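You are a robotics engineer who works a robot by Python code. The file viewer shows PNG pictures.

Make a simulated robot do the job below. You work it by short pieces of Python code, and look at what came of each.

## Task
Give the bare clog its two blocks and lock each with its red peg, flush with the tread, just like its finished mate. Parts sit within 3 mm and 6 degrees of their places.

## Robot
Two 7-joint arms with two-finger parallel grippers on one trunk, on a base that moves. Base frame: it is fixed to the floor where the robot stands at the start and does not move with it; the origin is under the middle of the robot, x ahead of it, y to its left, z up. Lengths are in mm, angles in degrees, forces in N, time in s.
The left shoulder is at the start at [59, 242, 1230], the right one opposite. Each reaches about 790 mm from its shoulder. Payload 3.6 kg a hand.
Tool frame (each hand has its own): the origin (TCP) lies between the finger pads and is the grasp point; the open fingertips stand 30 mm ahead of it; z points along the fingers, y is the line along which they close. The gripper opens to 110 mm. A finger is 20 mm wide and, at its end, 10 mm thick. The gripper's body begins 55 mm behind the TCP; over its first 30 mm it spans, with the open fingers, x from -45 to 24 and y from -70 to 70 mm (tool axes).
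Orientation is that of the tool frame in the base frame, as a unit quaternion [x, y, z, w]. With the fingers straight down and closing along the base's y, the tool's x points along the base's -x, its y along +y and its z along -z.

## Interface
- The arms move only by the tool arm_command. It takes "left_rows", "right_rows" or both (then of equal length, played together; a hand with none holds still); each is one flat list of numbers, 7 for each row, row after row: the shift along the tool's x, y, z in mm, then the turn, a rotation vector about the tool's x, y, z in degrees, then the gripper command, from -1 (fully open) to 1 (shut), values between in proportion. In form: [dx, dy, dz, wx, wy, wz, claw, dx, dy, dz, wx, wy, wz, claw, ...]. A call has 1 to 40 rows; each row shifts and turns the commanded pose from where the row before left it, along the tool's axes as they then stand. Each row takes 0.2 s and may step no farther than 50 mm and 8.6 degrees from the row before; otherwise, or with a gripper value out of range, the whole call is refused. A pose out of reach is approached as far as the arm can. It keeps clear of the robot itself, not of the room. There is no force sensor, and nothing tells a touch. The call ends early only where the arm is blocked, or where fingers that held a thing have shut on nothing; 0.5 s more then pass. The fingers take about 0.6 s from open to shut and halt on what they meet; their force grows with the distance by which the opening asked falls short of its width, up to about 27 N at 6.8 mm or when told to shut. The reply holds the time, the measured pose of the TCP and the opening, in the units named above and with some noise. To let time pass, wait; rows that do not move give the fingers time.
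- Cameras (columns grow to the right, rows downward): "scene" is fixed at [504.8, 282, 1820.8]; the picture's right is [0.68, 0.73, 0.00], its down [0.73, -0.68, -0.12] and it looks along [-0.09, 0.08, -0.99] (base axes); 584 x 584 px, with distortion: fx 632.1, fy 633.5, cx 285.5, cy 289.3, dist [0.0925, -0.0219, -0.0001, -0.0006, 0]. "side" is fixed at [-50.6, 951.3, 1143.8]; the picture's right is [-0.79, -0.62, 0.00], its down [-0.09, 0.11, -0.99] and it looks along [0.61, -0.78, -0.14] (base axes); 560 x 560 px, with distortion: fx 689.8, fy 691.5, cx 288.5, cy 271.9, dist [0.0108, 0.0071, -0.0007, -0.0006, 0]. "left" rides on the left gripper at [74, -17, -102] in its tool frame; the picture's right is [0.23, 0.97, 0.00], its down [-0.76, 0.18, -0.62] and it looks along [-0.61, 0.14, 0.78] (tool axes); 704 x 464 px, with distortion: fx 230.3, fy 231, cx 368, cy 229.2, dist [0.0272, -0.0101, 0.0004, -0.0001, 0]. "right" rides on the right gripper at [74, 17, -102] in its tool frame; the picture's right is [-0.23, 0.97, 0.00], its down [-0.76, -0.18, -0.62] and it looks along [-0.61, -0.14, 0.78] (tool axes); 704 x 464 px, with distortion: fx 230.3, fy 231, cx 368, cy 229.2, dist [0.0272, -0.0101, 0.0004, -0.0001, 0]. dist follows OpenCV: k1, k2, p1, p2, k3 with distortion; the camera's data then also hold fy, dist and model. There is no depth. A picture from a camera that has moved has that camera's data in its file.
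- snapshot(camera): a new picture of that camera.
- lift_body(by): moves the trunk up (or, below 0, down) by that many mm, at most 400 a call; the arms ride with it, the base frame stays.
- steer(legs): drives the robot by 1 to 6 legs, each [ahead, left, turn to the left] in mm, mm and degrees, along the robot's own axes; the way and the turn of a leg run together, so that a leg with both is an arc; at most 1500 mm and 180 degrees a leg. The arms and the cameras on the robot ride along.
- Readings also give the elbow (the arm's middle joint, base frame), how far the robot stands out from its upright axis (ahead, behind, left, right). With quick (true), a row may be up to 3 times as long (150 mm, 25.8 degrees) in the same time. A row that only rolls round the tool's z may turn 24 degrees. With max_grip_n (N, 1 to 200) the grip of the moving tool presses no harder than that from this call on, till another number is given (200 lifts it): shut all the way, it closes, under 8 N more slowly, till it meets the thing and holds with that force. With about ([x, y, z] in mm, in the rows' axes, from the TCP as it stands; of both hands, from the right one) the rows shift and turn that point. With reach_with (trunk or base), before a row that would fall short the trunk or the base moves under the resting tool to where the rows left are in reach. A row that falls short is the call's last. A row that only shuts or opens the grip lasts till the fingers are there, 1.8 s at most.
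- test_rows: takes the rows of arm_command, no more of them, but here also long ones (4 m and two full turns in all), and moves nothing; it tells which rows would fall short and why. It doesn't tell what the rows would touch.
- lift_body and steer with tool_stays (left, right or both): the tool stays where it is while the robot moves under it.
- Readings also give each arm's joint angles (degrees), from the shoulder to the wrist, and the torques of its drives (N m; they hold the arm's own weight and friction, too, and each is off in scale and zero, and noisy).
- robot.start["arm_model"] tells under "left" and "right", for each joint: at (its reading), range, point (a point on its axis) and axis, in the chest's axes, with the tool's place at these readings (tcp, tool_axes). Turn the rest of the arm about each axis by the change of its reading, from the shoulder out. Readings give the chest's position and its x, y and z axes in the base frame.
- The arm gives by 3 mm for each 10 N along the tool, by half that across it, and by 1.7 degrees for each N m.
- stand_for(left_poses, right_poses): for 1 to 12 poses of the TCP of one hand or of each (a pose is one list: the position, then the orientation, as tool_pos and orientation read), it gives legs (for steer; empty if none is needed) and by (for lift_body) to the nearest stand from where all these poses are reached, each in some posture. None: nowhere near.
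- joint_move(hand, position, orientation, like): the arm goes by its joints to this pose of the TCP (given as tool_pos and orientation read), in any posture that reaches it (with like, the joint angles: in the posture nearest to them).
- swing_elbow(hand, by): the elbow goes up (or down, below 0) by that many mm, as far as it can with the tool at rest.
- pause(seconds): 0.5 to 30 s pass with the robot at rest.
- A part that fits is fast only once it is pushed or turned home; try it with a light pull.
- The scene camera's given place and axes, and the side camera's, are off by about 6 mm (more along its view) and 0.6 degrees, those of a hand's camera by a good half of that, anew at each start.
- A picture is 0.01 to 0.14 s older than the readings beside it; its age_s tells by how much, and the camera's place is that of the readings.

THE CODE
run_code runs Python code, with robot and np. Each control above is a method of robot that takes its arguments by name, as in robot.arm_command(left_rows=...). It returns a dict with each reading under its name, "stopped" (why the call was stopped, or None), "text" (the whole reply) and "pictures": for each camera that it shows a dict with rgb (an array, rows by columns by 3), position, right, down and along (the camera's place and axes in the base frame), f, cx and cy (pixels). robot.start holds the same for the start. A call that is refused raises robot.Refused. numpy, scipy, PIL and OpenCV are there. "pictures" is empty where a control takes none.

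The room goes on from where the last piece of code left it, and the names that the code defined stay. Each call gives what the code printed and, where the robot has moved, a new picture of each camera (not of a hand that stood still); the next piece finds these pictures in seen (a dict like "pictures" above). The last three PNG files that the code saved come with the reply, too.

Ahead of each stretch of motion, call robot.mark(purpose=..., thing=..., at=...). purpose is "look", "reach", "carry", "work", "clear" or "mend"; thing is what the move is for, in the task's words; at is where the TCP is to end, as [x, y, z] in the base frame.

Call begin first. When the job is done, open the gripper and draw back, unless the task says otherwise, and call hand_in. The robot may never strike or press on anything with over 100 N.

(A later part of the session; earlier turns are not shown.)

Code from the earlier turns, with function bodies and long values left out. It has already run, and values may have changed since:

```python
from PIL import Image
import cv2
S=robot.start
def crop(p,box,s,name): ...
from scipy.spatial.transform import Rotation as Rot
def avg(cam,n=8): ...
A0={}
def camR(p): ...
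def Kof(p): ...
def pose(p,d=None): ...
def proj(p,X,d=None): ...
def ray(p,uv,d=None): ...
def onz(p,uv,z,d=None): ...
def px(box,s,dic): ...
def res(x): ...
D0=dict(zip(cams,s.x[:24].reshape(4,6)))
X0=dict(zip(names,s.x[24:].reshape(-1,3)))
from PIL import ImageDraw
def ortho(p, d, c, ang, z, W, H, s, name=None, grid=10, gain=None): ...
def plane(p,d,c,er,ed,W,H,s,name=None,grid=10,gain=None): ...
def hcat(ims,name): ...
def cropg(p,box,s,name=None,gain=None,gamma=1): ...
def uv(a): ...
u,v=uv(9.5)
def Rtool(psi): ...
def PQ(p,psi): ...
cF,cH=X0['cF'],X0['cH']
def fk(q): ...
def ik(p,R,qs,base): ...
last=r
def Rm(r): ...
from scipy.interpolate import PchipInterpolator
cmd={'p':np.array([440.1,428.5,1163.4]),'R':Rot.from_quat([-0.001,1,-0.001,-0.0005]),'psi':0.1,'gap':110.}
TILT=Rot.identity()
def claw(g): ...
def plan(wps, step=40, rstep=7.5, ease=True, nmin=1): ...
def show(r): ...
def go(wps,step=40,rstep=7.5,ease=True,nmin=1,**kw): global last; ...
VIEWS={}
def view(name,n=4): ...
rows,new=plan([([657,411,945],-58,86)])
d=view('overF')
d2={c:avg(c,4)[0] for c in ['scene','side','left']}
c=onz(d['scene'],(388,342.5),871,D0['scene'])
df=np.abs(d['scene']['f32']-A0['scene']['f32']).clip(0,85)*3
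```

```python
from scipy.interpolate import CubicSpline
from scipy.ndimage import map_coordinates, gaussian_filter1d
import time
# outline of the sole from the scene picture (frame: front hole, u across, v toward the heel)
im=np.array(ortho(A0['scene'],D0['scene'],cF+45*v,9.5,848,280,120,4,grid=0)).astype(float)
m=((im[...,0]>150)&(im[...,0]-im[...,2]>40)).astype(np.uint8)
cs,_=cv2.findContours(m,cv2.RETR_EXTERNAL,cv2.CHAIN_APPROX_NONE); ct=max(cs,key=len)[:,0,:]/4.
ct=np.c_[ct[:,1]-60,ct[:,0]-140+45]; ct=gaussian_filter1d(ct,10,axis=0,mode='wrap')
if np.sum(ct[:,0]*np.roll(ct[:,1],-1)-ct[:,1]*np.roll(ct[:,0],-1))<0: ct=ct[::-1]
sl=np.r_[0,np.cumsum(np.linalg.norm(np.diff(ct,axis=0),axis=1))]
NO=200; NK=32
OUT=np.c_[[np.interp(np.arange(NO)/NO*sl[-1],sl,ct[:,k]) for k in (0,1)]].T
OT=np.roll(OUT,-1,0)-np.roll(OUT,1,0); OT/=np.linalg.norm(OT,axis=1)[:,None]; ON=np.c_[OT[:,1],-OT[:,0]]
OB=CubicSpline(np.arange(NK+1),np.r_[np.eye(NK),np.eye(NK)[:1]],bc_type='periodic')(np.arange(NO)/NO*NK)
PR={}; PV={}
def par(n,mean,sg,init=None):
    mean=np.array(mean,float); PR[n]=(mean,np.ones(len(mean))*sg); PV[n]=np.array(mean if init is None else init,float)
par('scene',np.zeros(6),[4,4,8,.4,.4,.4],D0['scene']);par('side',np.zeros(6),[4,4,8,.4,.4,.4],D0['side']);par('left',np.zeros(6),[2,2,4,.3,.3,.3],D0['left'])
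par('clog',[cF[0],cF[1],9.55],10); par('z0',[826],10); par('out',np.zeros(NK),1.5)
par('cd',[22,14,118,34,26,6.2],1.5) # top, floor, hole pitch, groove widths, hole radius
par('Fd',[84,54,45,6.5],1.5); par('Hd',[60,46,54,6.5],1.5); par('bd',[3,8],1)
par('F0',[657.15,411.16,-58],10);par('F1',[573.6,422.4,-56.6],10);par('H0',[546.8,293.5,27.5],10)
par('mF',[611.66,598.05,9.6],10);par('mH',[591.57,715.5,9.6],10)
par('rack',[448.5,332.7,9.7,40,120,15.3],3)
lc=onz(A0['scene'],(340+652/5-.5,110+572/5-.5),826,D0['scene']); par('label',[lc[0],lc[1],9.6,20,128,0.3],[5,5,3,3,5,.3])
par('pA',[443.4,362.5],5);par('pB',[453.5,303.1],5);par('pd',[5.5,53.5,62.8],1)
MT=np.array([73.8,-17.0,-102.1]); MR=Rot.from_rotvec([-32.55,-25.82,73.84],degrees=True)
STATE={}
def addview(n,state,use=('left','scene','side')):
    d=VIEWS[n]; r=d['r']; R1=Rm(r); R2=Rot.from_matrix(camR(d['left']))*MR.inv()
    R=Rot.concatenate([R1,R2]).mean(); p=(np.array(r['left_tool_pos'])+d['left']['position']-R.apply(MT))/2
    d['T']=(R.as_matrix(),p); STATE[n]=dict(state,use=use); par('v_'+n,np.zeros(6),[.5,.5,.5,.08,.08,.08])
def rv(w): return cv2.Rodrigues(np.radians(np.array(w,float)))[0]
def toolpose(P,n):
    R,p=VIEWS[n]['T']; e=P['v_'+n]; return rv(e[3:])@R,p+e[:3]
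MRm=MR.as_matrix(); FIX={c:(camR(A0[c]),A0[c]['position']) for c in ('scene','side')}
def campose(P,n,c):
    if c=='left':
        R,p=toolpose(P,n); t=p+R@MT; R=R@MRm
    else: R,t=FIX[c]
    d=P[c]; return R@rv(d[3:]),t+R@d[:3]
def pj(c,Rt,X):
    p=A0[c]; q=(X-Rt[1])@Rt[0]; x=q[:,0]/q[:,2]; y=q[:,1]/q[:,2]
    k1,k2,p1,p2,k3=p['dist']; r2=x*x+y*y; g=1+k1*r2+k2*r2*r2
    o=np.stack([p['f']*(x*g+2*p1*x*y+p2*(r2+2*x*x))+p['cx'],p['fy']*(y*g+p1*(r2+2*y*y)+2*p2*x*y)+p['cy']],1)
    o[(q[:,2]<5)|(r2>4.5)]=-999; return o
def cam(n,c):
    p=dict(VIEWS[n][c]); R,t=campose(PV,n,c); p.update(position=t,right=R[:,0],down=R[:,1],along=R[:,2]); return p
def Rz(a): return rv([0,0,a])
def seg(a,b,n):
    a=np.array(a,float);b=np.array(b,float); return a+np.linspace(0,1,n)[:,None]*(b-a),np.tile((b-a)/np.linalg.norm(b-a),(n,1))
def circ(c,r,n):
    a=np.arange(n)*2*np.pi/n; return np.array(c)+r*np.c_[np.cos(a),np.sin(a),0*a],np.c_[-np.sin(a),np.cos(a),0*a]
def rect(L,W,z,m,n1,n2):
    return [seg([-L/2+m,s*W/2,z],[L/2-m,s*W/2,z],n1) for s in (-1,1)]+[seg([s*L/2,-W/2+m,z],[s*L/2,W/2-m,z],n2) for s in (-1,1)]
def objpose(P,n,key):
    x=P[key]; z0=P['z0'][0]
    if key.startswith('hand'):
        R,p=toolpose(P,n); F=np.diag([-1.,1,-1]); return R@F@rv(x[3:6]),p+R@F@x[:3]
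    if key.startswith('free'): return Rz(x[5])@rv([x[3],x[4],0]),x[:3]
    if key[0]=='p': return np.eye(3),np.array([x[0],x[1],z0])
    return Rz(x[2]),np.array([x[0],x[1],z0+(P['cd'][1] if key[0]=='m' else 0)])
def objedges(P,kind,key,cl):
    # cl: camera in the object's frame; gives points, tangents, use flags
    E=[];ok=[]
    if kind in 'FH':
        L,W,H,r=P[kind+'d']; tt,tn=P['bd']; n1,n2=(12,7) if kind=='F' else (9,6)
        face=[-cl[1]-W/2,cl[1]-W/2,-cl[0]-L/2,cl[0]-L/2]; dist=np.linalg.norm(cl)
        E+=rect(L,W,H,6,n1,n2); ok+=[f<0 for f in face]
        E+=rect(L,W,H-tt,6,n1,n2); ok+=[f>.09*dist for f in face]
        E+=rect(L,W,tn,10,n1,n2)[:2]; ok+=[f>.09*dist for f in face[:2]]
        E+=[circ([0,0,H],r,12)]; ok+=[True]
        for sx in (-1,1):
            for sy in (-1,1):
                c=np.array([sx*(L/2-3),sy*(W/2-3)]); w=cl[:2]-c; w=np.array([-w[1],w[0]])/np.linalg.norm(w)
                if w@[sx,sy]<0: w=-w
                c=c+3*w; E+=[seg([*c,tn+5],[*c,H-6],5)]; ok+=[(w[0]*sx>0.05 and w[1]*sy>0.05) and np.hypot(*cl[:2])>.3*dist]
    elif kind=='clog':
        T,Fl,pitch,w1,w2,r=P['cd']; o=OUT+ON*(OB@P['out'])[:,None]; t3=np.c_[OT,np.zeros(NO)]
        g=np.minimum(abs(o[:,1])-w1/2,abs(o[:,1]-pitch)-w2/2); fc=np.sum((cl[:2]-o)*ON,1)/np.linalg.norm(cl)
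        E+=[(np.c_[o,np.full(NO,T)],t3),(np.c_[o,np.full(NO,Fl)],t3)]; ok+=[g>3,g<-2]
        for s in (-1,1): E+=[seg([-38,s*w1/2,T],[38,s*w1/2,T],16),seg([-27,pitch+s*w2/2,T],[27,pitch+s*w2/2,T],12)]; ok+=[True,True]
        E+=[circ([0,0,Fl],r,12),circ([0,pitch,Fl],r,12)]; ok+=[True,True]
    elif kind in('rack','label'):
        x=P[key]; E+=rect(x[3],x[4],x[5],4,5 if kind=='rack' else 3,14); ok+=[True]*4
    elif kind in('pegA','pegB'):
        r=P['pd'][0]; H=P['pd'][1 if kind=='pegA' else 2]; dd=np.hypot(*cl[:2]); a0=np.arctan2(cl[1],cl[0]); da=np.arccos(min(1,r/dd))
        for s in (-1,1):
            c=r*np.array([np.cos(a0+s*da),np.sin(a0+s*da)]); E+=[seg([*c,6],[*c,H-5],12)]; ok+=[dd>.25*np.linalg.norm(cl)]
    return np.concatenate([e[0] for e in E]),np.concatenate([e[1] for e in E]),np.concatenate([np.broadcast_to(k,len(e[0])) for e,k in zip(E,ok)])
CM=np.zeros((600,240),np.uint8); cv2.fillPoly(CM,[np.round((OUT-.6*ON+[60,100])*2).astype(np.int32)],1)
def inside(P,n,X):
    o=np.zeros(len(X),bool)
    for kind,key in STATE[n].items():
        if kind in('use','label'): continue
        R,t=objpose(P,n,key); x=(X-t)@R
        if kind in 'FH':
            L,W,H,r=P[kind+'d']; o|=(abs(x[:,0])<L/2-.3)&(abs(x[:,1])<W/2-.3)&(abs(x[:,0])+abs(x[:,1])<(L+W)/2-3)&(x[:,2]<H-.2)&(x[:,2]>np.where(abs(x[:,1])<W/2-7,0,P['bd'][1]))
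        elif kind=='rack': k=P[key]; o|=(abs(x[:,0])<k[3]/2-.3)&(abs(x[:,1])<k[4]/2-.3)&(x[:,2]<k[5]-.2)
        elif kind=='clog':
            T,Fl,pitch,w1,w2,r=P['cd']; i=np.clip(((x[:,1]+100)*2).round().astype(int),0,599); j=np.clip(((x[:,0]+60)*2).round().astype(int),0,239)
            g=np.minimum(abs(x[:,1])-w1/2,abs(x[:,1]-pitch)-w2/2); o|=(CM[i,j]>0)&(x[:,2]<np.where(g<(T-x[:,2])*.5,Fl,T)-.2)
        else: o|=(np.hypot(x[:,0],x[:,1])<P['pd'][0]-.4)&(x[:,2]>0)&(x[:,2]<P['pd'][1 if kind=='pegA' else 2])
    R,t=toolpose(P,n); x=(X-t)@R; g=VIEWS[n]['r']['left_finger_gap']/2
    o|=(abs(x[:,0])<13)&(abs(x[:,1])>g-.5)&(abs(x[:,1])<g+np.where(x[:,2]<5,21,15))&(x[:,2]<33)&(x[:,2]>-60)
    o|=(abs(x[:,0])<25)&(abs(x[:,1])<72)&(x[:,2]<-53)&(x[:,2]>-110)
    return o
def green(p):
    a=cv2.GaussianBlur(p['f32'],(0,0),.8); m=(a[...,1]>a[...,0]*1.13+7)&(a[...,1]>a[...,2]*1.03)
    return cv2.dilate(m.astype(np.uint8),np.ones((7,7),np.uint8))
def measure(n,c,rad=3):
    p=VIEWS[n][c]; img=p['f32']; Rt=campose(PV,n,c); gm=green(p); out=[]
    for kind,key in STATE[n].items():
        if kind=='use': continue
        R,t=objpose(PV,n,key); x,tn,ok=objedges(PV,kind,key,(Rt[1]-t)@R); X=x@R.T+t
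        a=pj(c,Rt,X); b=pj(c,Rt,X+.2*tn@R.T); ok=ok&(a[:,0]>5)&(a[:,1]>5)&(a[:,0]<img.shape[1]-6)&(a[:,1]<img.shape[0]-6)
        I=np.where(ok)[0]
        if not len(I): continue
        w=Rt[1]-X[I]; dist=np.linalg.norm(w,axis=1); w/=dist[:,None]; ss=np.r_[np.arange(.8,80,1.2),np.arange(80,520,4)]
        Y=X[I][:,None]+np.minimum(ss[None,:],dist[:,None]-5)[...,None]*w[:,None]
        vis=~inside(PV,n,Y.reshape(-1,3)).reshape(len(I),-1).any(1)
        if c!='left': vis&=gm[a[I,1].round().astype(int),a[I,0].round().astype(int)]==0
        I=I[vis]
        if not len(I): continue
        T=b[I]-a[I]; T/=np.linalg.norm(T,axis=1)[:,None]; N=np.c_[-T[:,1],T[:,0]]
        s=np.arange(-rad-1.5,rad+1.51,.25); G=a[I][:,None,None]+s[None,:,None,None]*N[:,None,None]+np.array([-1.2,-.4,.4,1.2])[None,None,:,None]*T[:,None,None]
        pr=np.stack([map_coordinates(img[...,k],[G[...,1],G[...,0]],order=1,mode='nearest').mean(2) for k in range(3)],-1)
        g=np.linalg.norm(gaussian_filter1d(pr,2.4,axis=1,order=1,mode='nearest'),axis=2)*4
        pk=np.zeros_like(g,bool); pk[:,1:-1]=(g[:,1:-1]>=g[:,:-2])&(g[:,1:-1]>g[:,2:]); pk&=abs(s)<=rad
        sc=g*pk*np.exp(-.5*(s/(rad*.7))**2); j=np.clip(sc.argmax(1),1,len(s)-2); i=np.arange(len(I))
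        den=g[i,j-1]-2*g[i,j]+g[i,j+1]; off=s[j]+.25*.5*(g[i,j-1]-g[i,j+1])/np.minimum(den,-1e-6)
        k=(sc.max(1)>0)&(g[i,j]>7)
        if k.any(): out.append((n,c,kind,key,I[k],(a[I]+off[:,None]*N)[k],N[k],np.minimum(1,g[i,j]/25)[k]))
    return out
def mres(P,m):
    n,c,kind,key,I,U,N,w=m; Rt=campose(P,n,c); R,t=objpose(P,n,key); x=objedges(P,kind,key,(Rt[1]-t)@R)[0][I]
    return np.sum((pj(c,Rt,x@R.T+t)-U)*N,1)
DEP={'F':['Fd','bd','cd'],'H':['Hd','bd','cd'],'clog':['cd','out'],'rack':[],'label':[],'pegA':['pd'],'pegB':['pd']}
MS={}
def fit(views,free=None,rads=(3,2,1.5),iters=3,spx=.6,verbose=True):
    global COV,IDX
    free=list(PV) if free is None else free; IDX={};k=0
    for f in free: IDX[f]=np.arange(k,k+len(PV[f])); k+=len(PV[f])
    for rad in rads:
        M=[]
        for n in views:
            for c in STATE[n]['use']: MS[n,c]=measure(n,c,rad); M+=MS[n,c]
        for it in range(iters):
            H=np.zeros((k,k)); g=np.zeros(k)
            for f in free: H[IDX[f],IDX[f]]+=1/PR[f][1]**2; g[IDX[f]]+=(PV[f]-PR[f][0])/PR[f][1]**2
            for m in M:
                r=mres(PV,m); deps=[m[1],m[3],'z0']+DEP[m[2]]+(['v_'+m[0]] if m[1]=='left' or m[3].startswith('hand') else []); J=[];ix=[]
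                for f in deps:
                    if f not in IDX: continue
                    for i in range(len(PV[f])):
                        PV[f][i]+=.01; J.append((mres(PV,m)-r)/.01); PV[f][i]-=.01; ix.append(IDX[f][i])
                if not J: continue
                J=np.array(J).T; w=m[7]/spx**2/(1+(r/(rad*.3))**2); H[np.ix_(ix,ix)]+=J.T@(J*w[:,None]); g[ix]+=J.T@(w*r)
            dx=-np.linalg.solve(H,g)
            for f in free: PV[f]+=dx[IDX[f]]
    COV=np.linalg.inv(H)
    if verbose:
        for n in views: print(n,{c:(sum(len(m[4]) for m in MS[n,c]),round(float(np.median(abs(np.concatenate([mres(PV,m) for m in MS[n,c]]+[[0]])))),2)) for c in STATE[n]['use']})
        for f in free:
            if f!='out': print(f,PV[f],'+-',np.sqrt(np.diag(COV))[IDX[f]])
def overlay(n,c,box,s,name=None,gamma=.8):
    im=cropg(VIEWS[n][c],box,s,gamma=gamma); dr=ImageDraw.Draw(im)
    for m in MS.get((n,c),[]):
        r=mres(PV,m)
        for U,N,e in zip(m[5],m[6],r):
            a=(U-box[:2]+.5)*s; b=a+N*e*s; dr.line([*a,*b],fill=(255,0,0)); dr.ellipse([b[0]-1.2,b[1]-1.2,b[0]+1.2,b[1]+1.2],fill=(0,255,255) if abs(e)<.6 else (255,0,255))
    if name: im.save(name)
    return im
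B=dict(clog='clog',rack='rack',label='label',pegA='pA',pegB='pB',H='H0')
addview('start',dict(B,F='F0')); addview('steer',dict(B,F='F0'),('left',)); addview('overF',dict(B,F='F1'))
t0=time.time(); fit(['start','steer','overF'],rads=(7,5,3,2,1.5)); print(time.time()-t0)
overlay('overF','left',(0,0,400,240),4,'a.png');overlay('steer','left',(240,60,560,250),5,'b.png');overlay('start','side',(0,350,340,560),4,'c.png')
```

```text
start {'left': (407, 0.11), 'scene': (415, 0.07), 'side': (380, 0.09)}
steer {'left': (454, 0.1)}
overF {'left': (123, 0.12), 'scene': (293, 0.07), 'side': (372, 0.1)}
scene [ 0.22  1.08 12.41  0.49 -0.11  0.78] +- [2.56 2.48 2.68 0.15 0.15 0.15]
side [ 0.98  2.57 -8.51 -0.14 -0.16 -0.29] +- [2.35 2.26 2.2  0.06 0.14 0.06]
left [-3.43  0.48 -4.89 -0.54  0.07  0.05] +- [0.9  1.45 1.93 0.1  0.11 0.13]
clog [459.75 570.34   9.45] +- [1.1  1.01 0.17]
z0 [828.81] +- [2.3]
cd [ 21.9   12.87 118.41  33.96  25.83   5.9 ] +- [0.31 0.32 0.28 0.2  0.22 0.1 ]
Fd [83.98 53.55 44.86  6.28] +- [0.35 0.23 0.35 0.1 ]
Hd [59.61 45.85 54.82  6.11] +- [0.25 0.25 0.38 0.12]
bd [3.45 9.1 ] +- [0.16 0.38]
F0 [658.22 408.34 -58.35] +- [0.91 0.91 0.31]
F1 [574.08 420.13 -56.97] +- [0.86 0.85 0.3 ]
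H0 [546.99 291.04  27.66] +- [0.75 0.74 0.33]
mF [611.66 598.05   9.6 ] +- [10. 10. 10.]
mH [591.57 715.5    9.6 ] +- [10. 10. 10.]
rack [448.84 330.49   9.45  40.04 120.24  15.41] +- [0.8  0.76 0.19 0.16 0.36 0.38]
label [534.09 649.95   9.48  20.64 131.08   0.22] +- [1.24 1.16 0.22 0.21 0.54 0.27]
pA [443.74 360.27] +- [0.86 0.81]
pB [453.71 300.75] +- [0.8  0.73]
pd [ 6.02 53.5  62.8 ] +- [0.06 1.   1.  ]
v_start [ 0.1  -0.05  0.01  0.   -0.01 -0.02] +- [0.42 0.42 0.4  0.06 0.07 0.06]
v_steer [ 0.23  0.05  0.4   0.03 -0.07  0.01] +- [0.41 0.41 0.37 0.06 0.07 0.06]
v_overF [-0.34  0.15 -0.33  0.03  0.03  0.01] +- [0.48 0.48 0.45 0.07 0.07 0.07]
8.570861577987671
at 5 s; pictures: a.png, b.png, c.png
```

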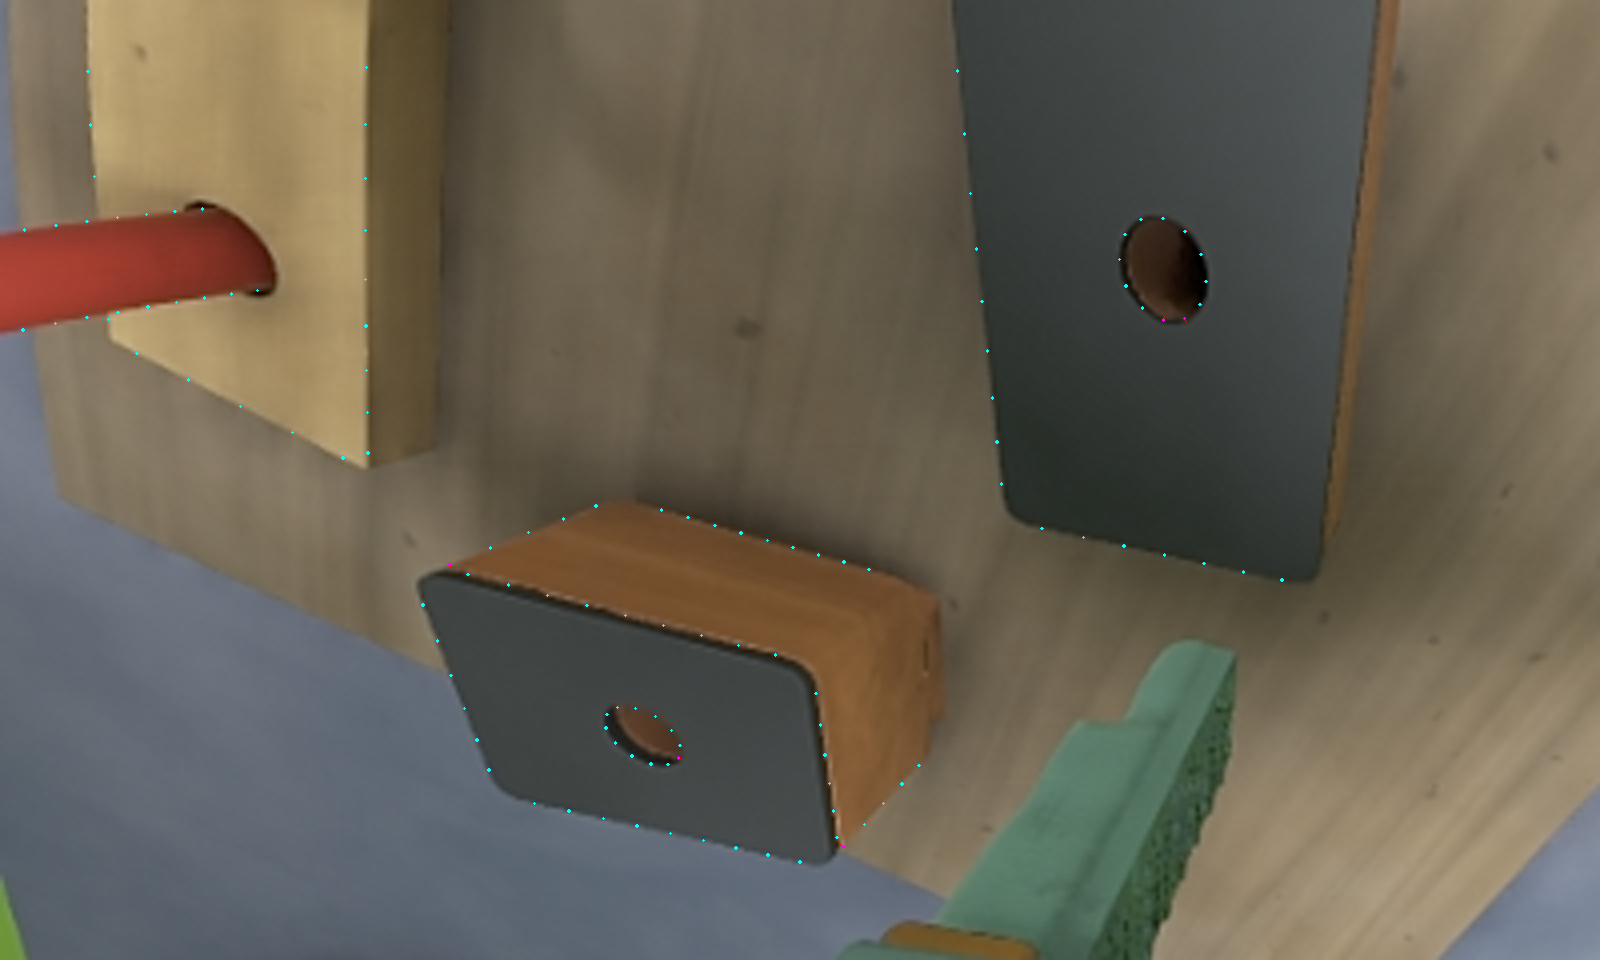

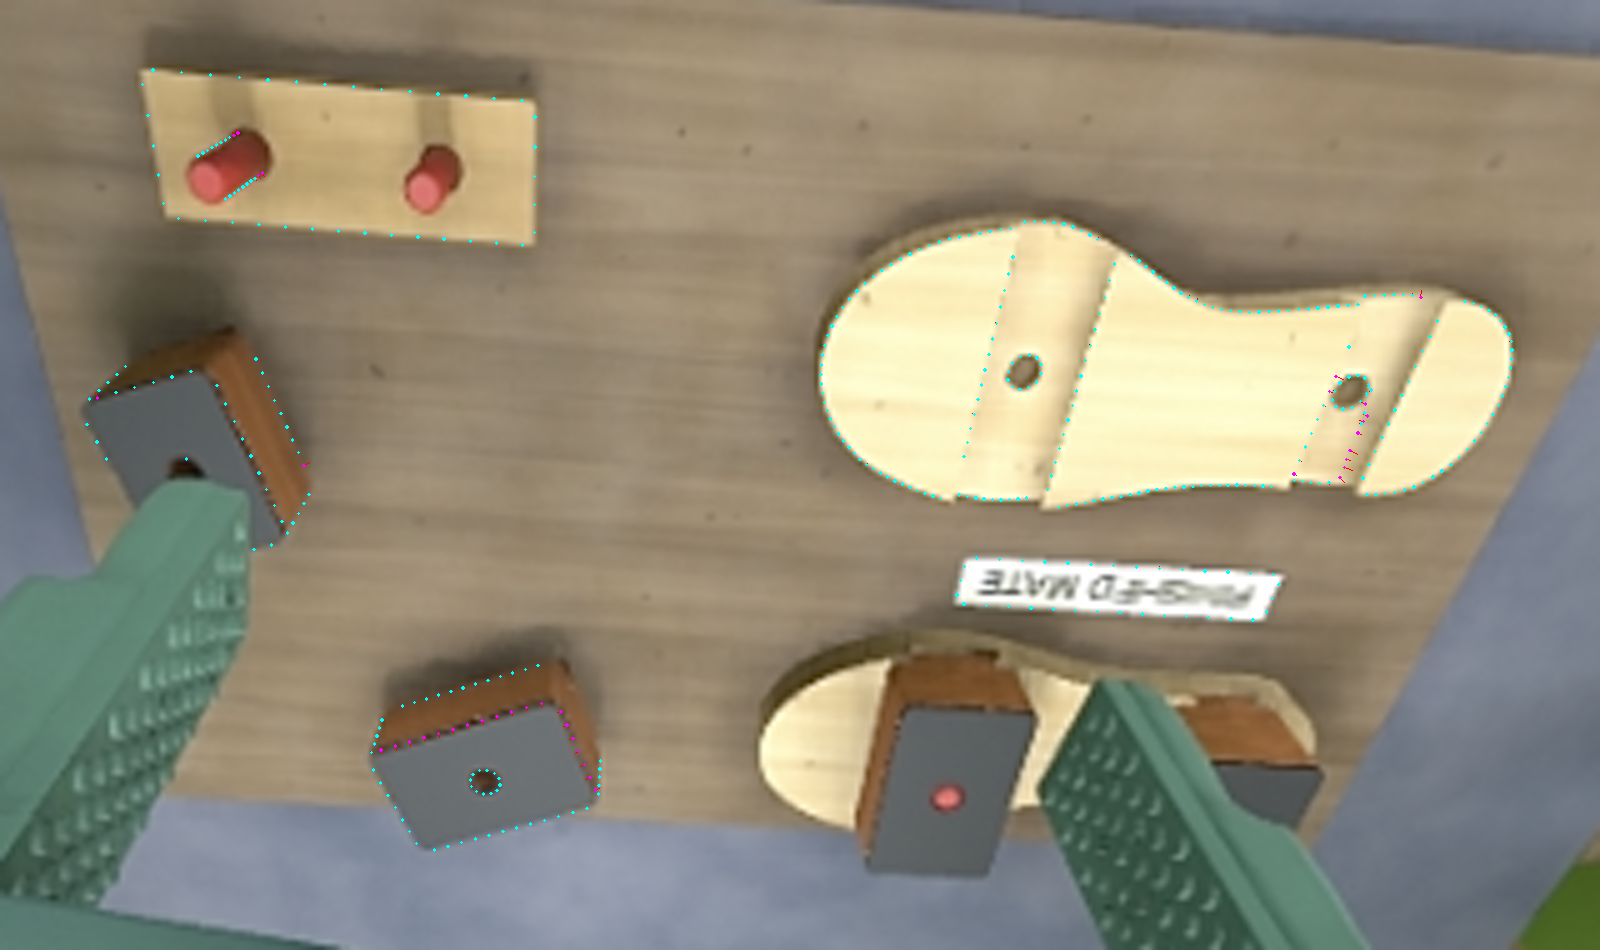

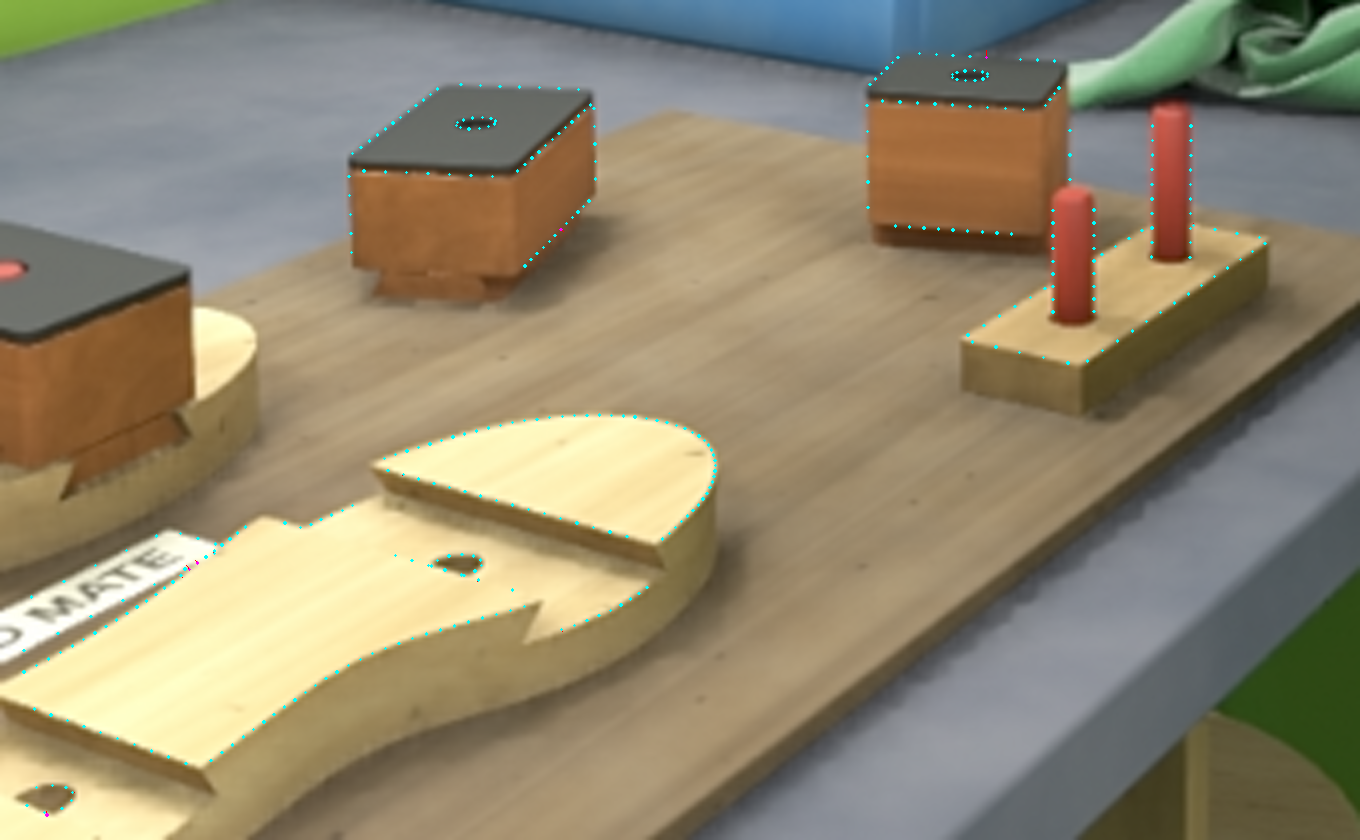

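```python
def drawpts(n,c,X,box,s,lines=True,gamma=.8,im=None,col=(255,0,0)):
    if im is None: im=cropg(VIEWS[n][c],box,s,gamma=gamma)
    dr=ImageDraw.Draw(im); a=(pj(c,campose(PV,n,c),np.array(X,float))-box[:2]+.5)*s
    for b in a: dr.ellipse([b[0]-1.5,b[1]-1.5,b[0]+1.5,b[1]+1.5],fill=col)
    return im
def fingerpts(n):
    R,t=toolpose(PV,n); g=VIEWS[n]['r']['left_finger_gap']/2
    return np.array([[x,s*(g+dy),z] for s in(-1,1) for x in(-10,10) for dy,z in[(0,30),(10,30),(0,20),(0,10),(0,0),(0,-20)]])@R.T+t
hcat([drawpts('overF','left',fingerpts('overF'),(255,150,325,250),10),drawpts('overF','left',fingerpts('overF'),(420,180,500,280),10)],'a.png')
hcat([drawpts('overF','side',fingerpts('overF'),(60,300,170,370),8),drawpts('start','side',fingerpts('start'),(265,120,375,190),8)],'b.png')
overlay('steer','left',(470,100,560,170),12,'c.png')
```

```text
at 5 s; pictures: a.png, b.png, c.png
```

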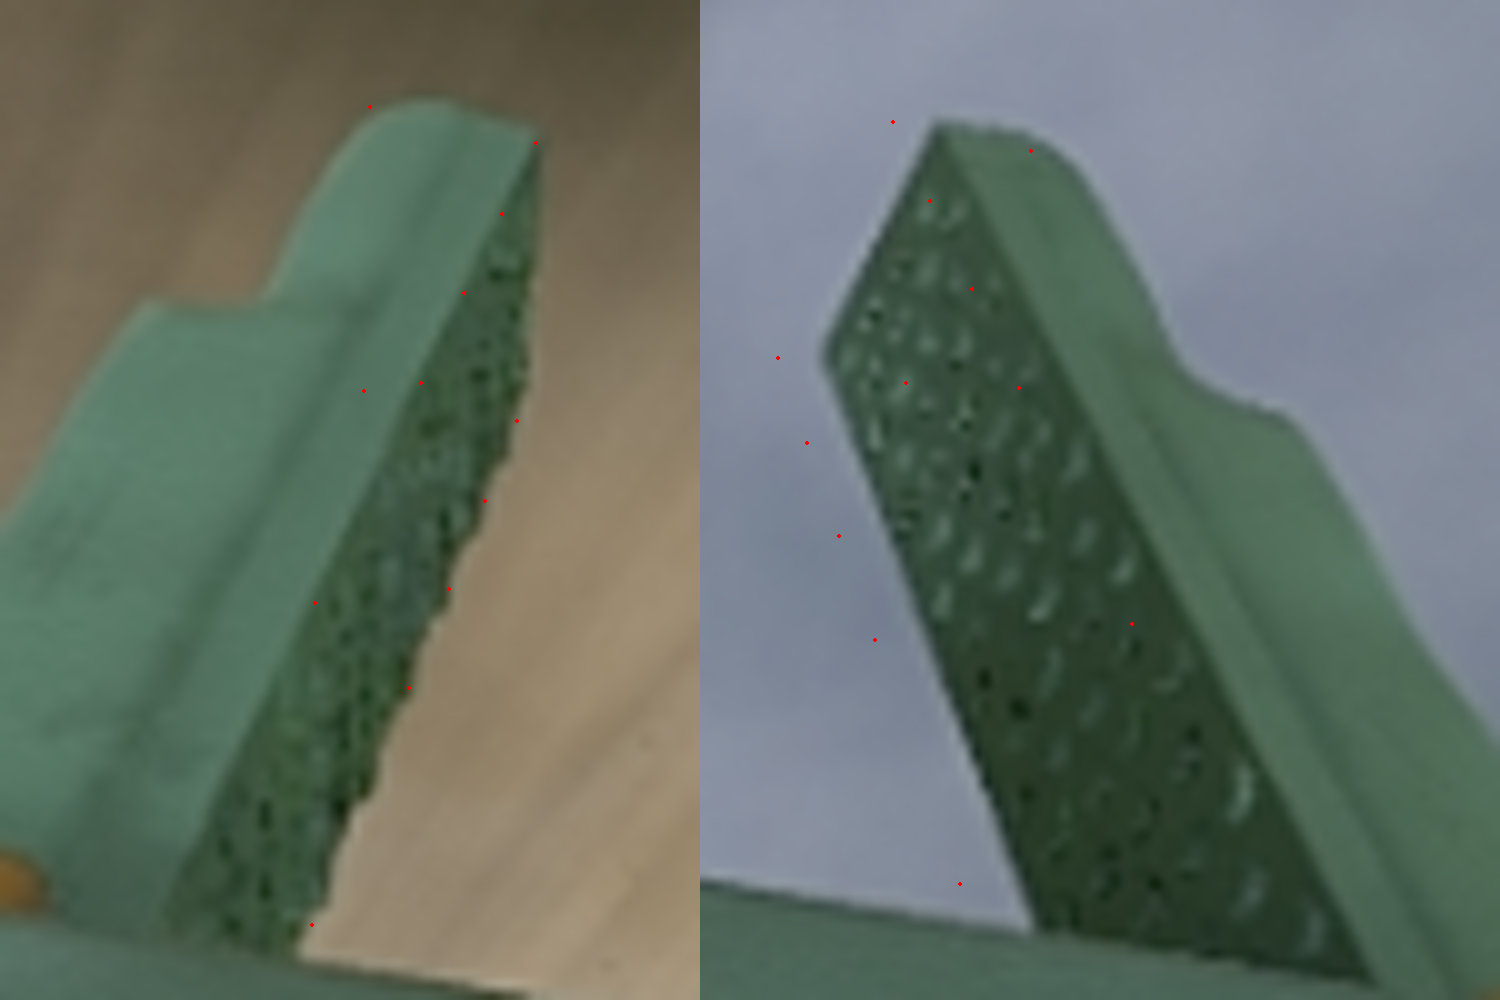

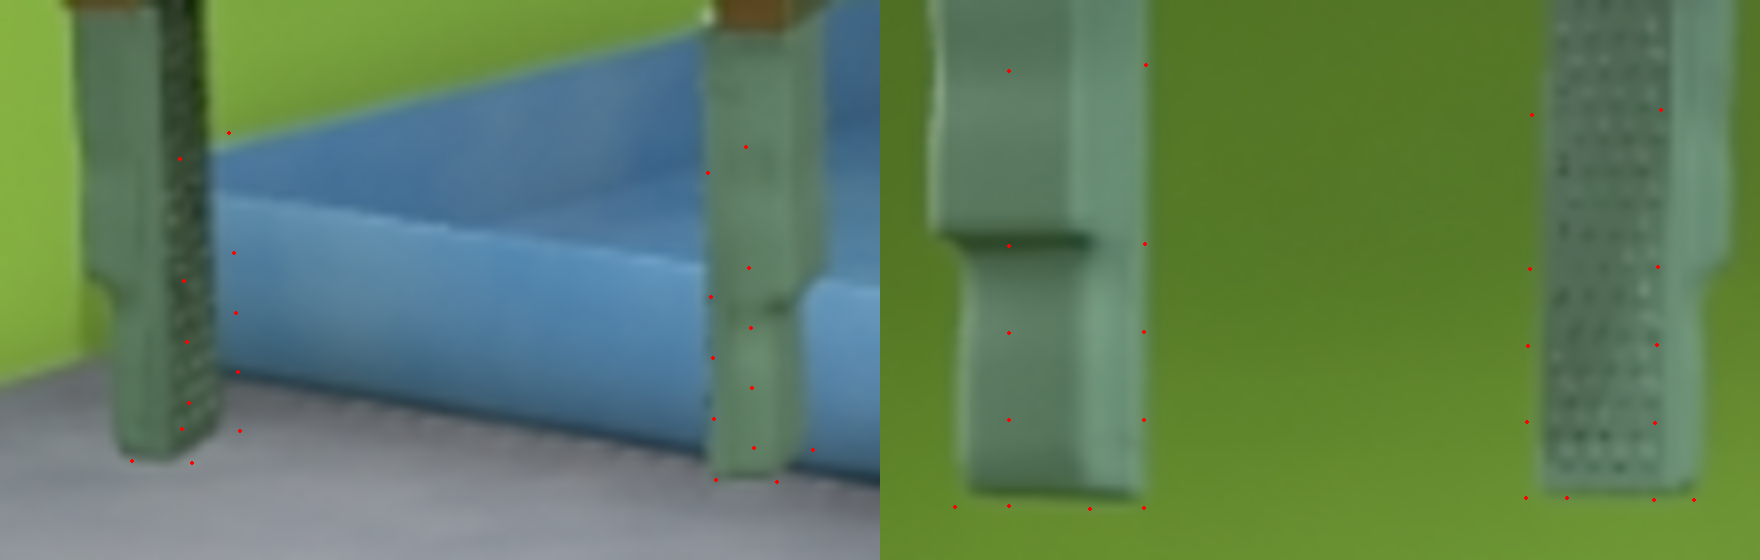

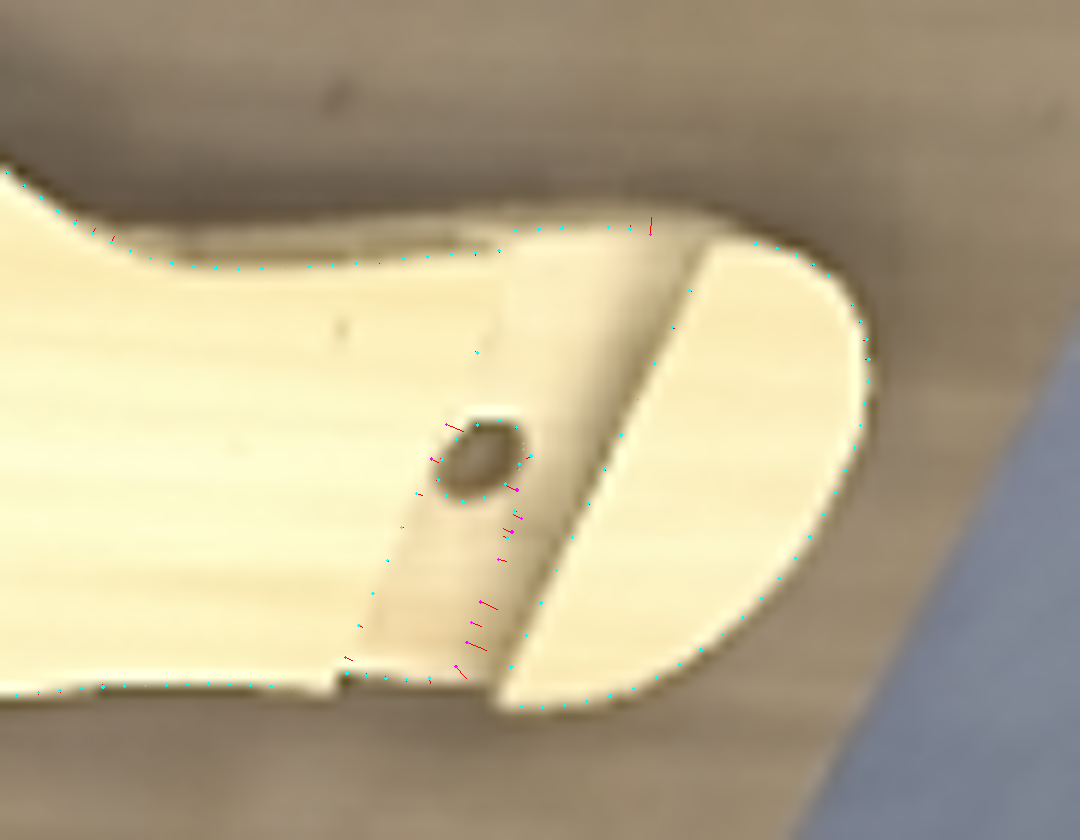

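```python
m=((im[...,0]>150)&(im[...,0]-im[...,2]>40)).astype(np.uint8); m=cv2.morphologyEx(np.pad(m,100),cv2.MORPH_CLOSE,cv2.getStructuringElement(cv2.MORPH_ELLIPSE,(121,121)))[100:-100,100:-100].copy()
cs,_=cv2.findContours(m,cv2.RETR_EXTERNAL,cv2.CHAIN_APPROX_NONE); ct=max(cs,key=len)[:,0,:]/4.
ct=np.c_[ct[:,1]-60,ct[:,0]-140+45]; ct=gaussian_filter1d(ct,12,axis=0,mode='wrap')
if np.sum(ct[:,0]*np.roll(ct[:,1],-1)-ct[:,1]*np.roll(ct[:,0],-1))<0: ct=ct[::-1]
sl=np.r_[0,np.cumsum(np.linalg.norm(np.diff(ct,axis=0),axis=1))]
OUT=np.c_[[np.interp(np.arange(NO)/NO*sl[-1],sl,ct[:,k]) for k in (0,1)]].T
OT=np.roll(OUT,-1,0)-np.roll(OUT,1,0); OT/=np.linalg.norm(OT,axis=1)[:,None]; ON=np.c_[OT[:,1],-OT[:,0]]
CM=np.zeros((600,240),np.uint8); cv2.fillPoly(CM,[np.round((OUT-.6*ON+[60,100])*2).astype(np.int32)],1)
par('out',np.zeros(NK),1.5)
par('handfing',[1.2,10,30,0],[1,.3,.3,.2]) # gap offset, half width, tip, centre
_op,_oe,_ins,_gr=objpose,objedges,inside,green
def objpose(P,n,key):
    global GAP
    if key=='handfing': GAP=VIEWS[n]['r']['left_finger_gap']/2; return toolpose(P,n)
    return _op(P,n,key)
def objedges(P,kind,key,cl):
    if kind!='fing': return _oe(P,kind,key,cl)
    o,w,tip,c0=P[key]; E=[];ok=[]
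    for s in(-1,1):
        y=s*(GAP+o)+c0; facing=s*(y-cl[1])>0
        for sx in(-1,1): E+=[seg([sx*w,y,-15],[sx*w,y,25],8)]; ok+=[(facing and s*(y-cl[1])>.06*np.linalg.norm(cl)) or (not facing and sx*cl[0]>w)]
        E+=[seg([-6,y,tip],[6,y,tip],5),seg([w,y+s*1.2,tip],[w,y+s*4,tip],4)]; ok+=[s*(y-cl[1])>.2*np.linalg.norm(cl),cl[0]>w]
    return np.concatenate([e[0] for e in E]),np.concatenate([e[1] for e in E]),np.concatenate([np.broadcast_to(k,len(e[0])) for e,k in zip(E,ok)])
DEP['fing']=[]
_meas=measure
def measure(n,c,rad=3):
    global inside,green
    out=_meas(n,c,rad)
    if (n,c) in FING:
        keep=STATE[n]; STATE[n]=dict(fing='handfing',use=keep['use'])
        inside=lambda P,n,X: np.zeros(len(X),bool); green=lambda p: np.zeros(p['rgb'].shape[:2],np.uint8)
        try: out+=_meas(n,c,rad)
        finally: STATE[n]=keep; inside=_ins; green=_gr
    return out
FING={(n,c) for n in('start','overF') for c in('left','side')}|{('steer','side')}
STATE['steer']['use']=('left','side')
fit(['start','steer','overF'],rads=(4,3,2,1.5))
hcat([overlay('overF','left',(255,150,325,250),8),overlay('overF','left',(420,180,500,280),8)],'a.png')
hcat([overlay('overF','side',(60,300,170,370),7),overlay('start','side',(265,120,375,190),7)],'b.png')
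```

```text
start {'left': (459, 0.11), 'scene': (426, 0.08), 'side': (434, 0.08)}
steer {'left': (461, 0.1), 'side': (428, 0.08)}
overF {'left': (168, 0.12), 'scene': (297, 0.06), 'side': (426, 0.1)}
scene [ 0.47  3.56 16.01  0.54 -0.15  0.83] +- [2.43 2.29 1.48 0.14 0.15 0.08]
side [-0.9   4.51 -3.15 -0.07 -0.03 -0.3 ] +- [1.08 0.76 1.36 0.05 0.08 0.05]
left [-4.81  0.97 -2.75 -0.48 -0.01  0.03] +- [0.29 0.3  0.43 0.07 0.07 0.06]
clog [460.69 568.27   9.42] +- [0.49 0.52 0.12]
z0 [828.55] +- [0.65]
cd [ 21.83  12.89 117.93  33.74  25.7    5.89] +- [0.3  0.31 0.23 0.18 0.2  0.09]
Fd [83.64 53.4  44.73  6.24] +- [0.32 0.2  0.33 0.1 ]
Hd [59.31 45.63 54.72  6.07] +- [0.21 0.22 0.35 0.12]
bd [3.46 9.24] +- [0.13 0.35]
F0 [658.21 406.52 -58.36] +- [0.54 0.47 0.25]
F1 [574.49 418.38 -56.98] +- [0.43 0.41 0.27]
H0 [547.51 289.86  27.74] +- [0.44 0.44 0.29]
mF [611.66 598.05   9.6 ] +- [10. 10. 10.]
mH [591.57 715.5    9.6 ] +- [10. 10. 10.]
rack [449.71 329.22   9.42  39.91 119.96  15.52] +- [0.43 0.43 0.14 0.14 0.33 0.34]
label [534.84 647.43   9.44  20.57 130.69   0.22] +- [0.56 0.64 0.18 0.2  0.51 0.27]
pA [444.87 358.87] +- [0.48 0.48]
pB [454.7  299.54] +- [0.44 0.43]
pd [ 6.  53.5 62.8] +- [0.05 1.   1.  ]
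v_start [-0.1  -0.    0.15  0.03 -0.01 -0.03] +- [0.38 0.39 0.35 0.05 0.06 0.05]
v_steer [-0.02 -0.07  0.34  0.06 -0.03  0.  ] +- [0.35 0.35 0.33 0.05 0.06 0.05]
v_overF [-0.01  0.33 -0.36  0.    0.03  0.03] +- [0.42 0.4  0.4  0.07 0.07 0.06]
handfing [ 0.72  9.83 29.98  0.06] +- [0.13 0.08 0.3  0.19]
at 5 s; pictures: a.png, b.png
```

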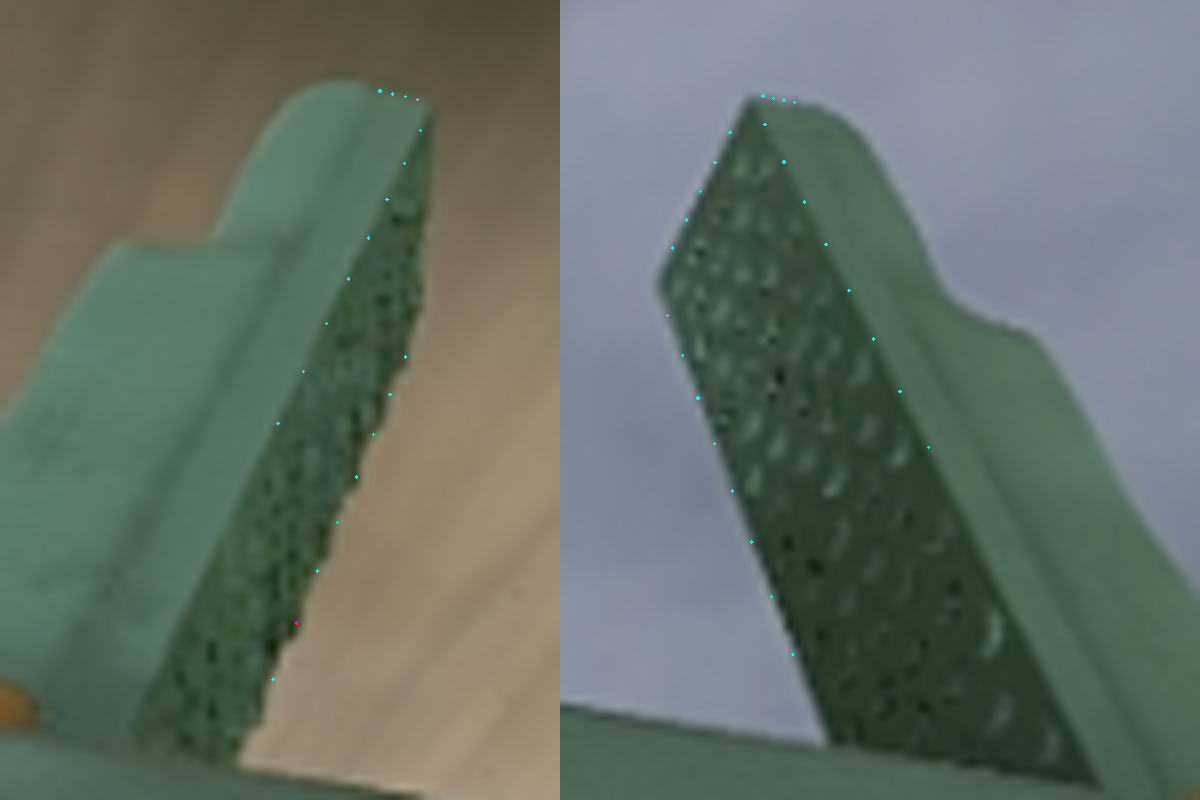

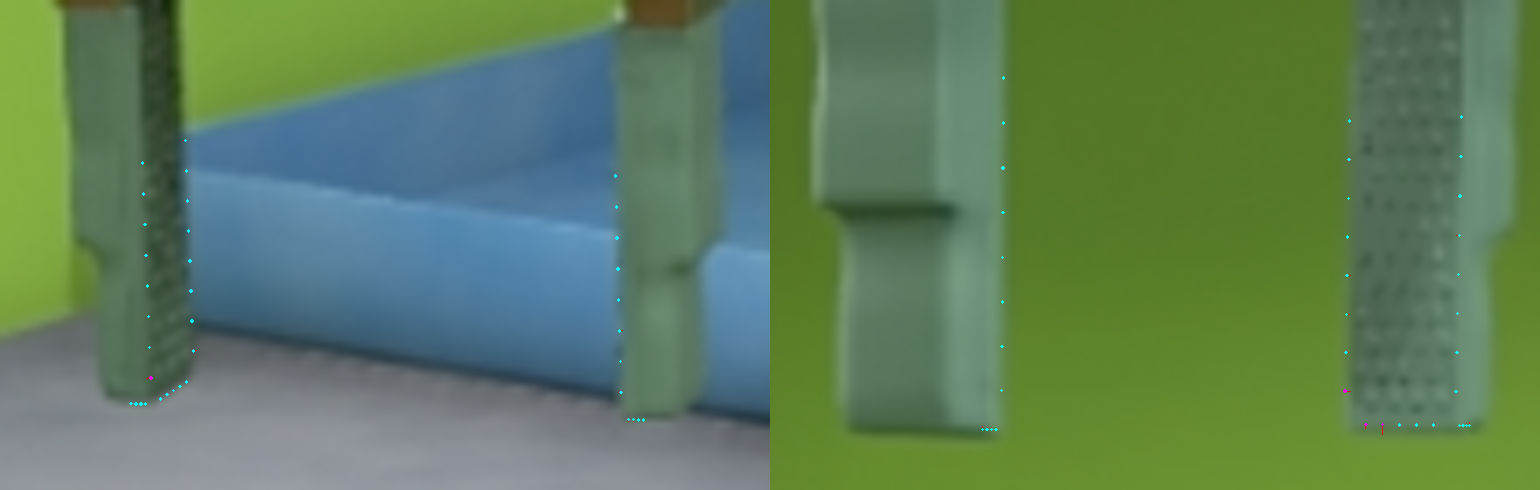

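```python
def sync(n):
    R,p=toolpose(PV,n); print('  actual-cmd',p-cmd['p'],(Rot.from_matrix(R)*cmd['R'].inv()).as_rotvec(degrees=True)); cmd['p']=p.copy(); cmd['R']=Rot.from_matrix(R)
sync('overF')
robot.mark(purpose='reach',thing='front block',at=[574.5,418.4,874])
go([([574.5,418.4,916],-57,80)])
d=view('overF2'); addview('overF2',dict(B,F='F1')); FING|={('overF2','left')}
fit(['overF2'],free=['v_overF2'],rads=(4,2,1.5)); sync('overF2')
overlay('overF2','left',(0,0,704,300),2,'a.png')
```

```text
actual-cmd [-1.38 -1.84  1.29] [-0.1   0.03  0.06]
t 6.3 stopped None cmd [574.5 418.4 916. ] read [573.4, 420.0, 914.5] rot err [0.42 0.29 0.03] gap 81.1
  q [45.3, 52.6, -38.9, 92.0, 102.4, -119.9, 8.2] tau [11.31, 5.86, 5.66, 2.65, -0.06, 0.03, 0.01] chest [135.2, 35.9, 1230.8]
  cam in cmd frame [  74.22  -16.07 -102.7 ] [-32.29 -25.54  73.81]
overF2 {'left': (177, 0.17), 'scene': (268, 0.07), 'side': (396, 0.08)}
v_overF2 [-0.42 -0.35 -0.19 -0.    0.03 -0.01] +- [0.11 0.1  0.18 0.07 0.06 0.04]
  actual-cmd [-0.9   1.21 -0.92] [0.33 0.29 0.05]
at 6 s; pictures: scene, left, side, a.png
```

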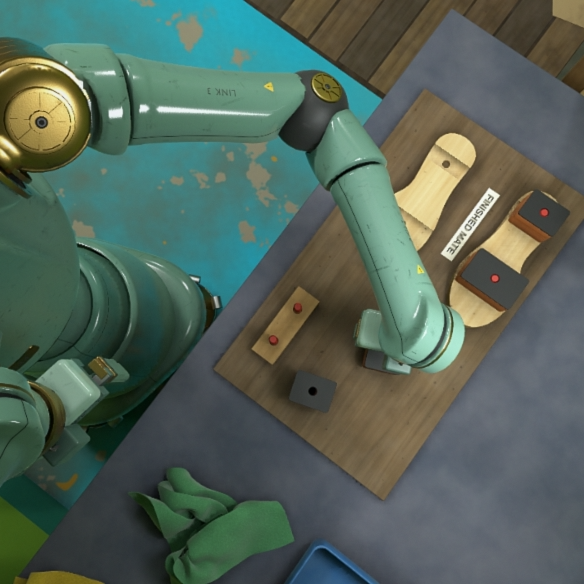

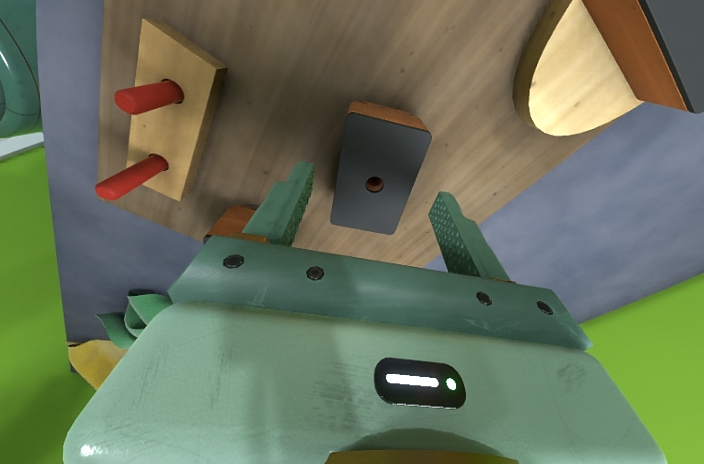

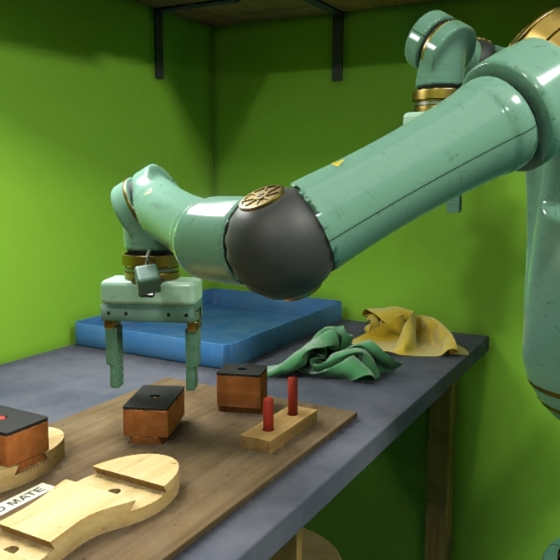

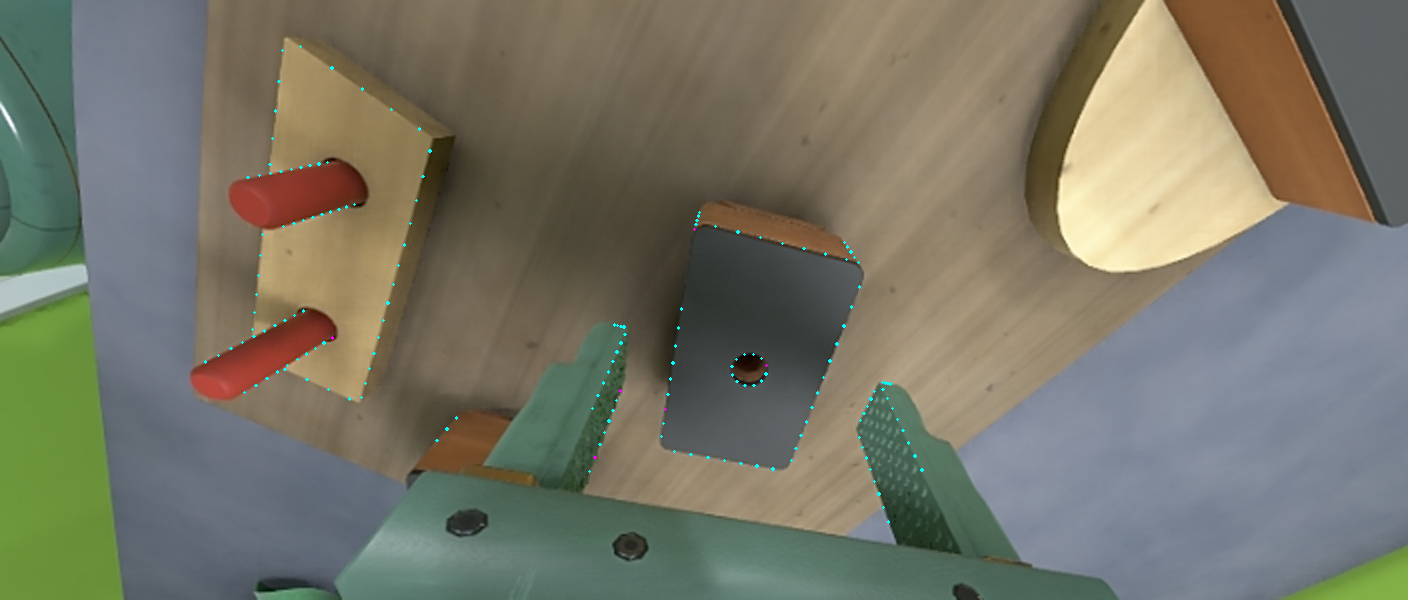

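```python
go([([574.5,418.4,874],-57,70)],step=22)
def grip(val=1,**kw):
    global last
    last=robot.arm_command(left_rows=[0,0,0,0,0,0,val],**kw); cmd['gap']=55*(1-val); show(last)
grip()
d=view('gripF'); par('handF',[0,0,-45,0,0,0],[3,3,3,1,1,1]); addview('gripF',dict(B,F='handF'))
fit(['gripF'],free=['v_gripF','handF'],rads=(5,3,2,1.5)); sync('gripF')
def where(n,key):
    R,t=objpose(PV,n,key); e=Rot.from_matrix(R).as_euler('xyz',degrees=True); print('  ',key,'at',t,'roll,pitch,yaw',e); return R,t
where('gripF','handF')
overlay('gripF','left',(0,0,704,300),2,'a.png')
```

```text
t 7.3 stopped None cmd [574.5 418.4 874. ] read [577.0, 417.0, 872.8] rot err [-0.16 -0.05  0.03] gap 70.3
  q [41.0, 48.4, -36.7, 87.2, 94.6, -114.5, 1.9] tau [11.07, 6.86, 5.26, 3.13, -0.1, 0.08, 0.07] chest [135.1, 36.0, 1231.0]
t 8.3 stopped None cmd [574.5 418.4 874. ] read [576.8, 416.8, 873.2] rot err [-0.21 -0.15  0.03] gap 53.3
  q [41.0, 48.5, -36.7, 87.3, 94.5, -114.5, 1.9] tau [11.07, 6.49, 5.12, 3.04, -0.1, 0.13, 0.03] chest [134.9, 35.8, 1231.0]
  cam in cmd frame [  71.25  -14.06 -102.2 ] [-32.7  -25.85  73.84]
gripF {'left': (105, 0.15), 'scene': (298, 0.06), 'side': (367, 0.08)}
v_gripF [-0.43  0.2   0.12  0.01  0.05  0.02] +- [0.12 0.16 0.2  0.06 0.06 0.05]
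handF [ -2.79  -0.06 -45.25  -0.08   0.27  -0.46] +- [0.22 0.32 0.27 0.42 0.24 0.25]
  actual-cmd [ 2.78 -0.97 -0.11] [-0.12 -0.09  0.03]
   handF at [575.78 419.64 828.64] roll,pitch,yaw [ -0.07   0.13 -57.43]
at 8 s; pictures: scene, left, side, a.png
```

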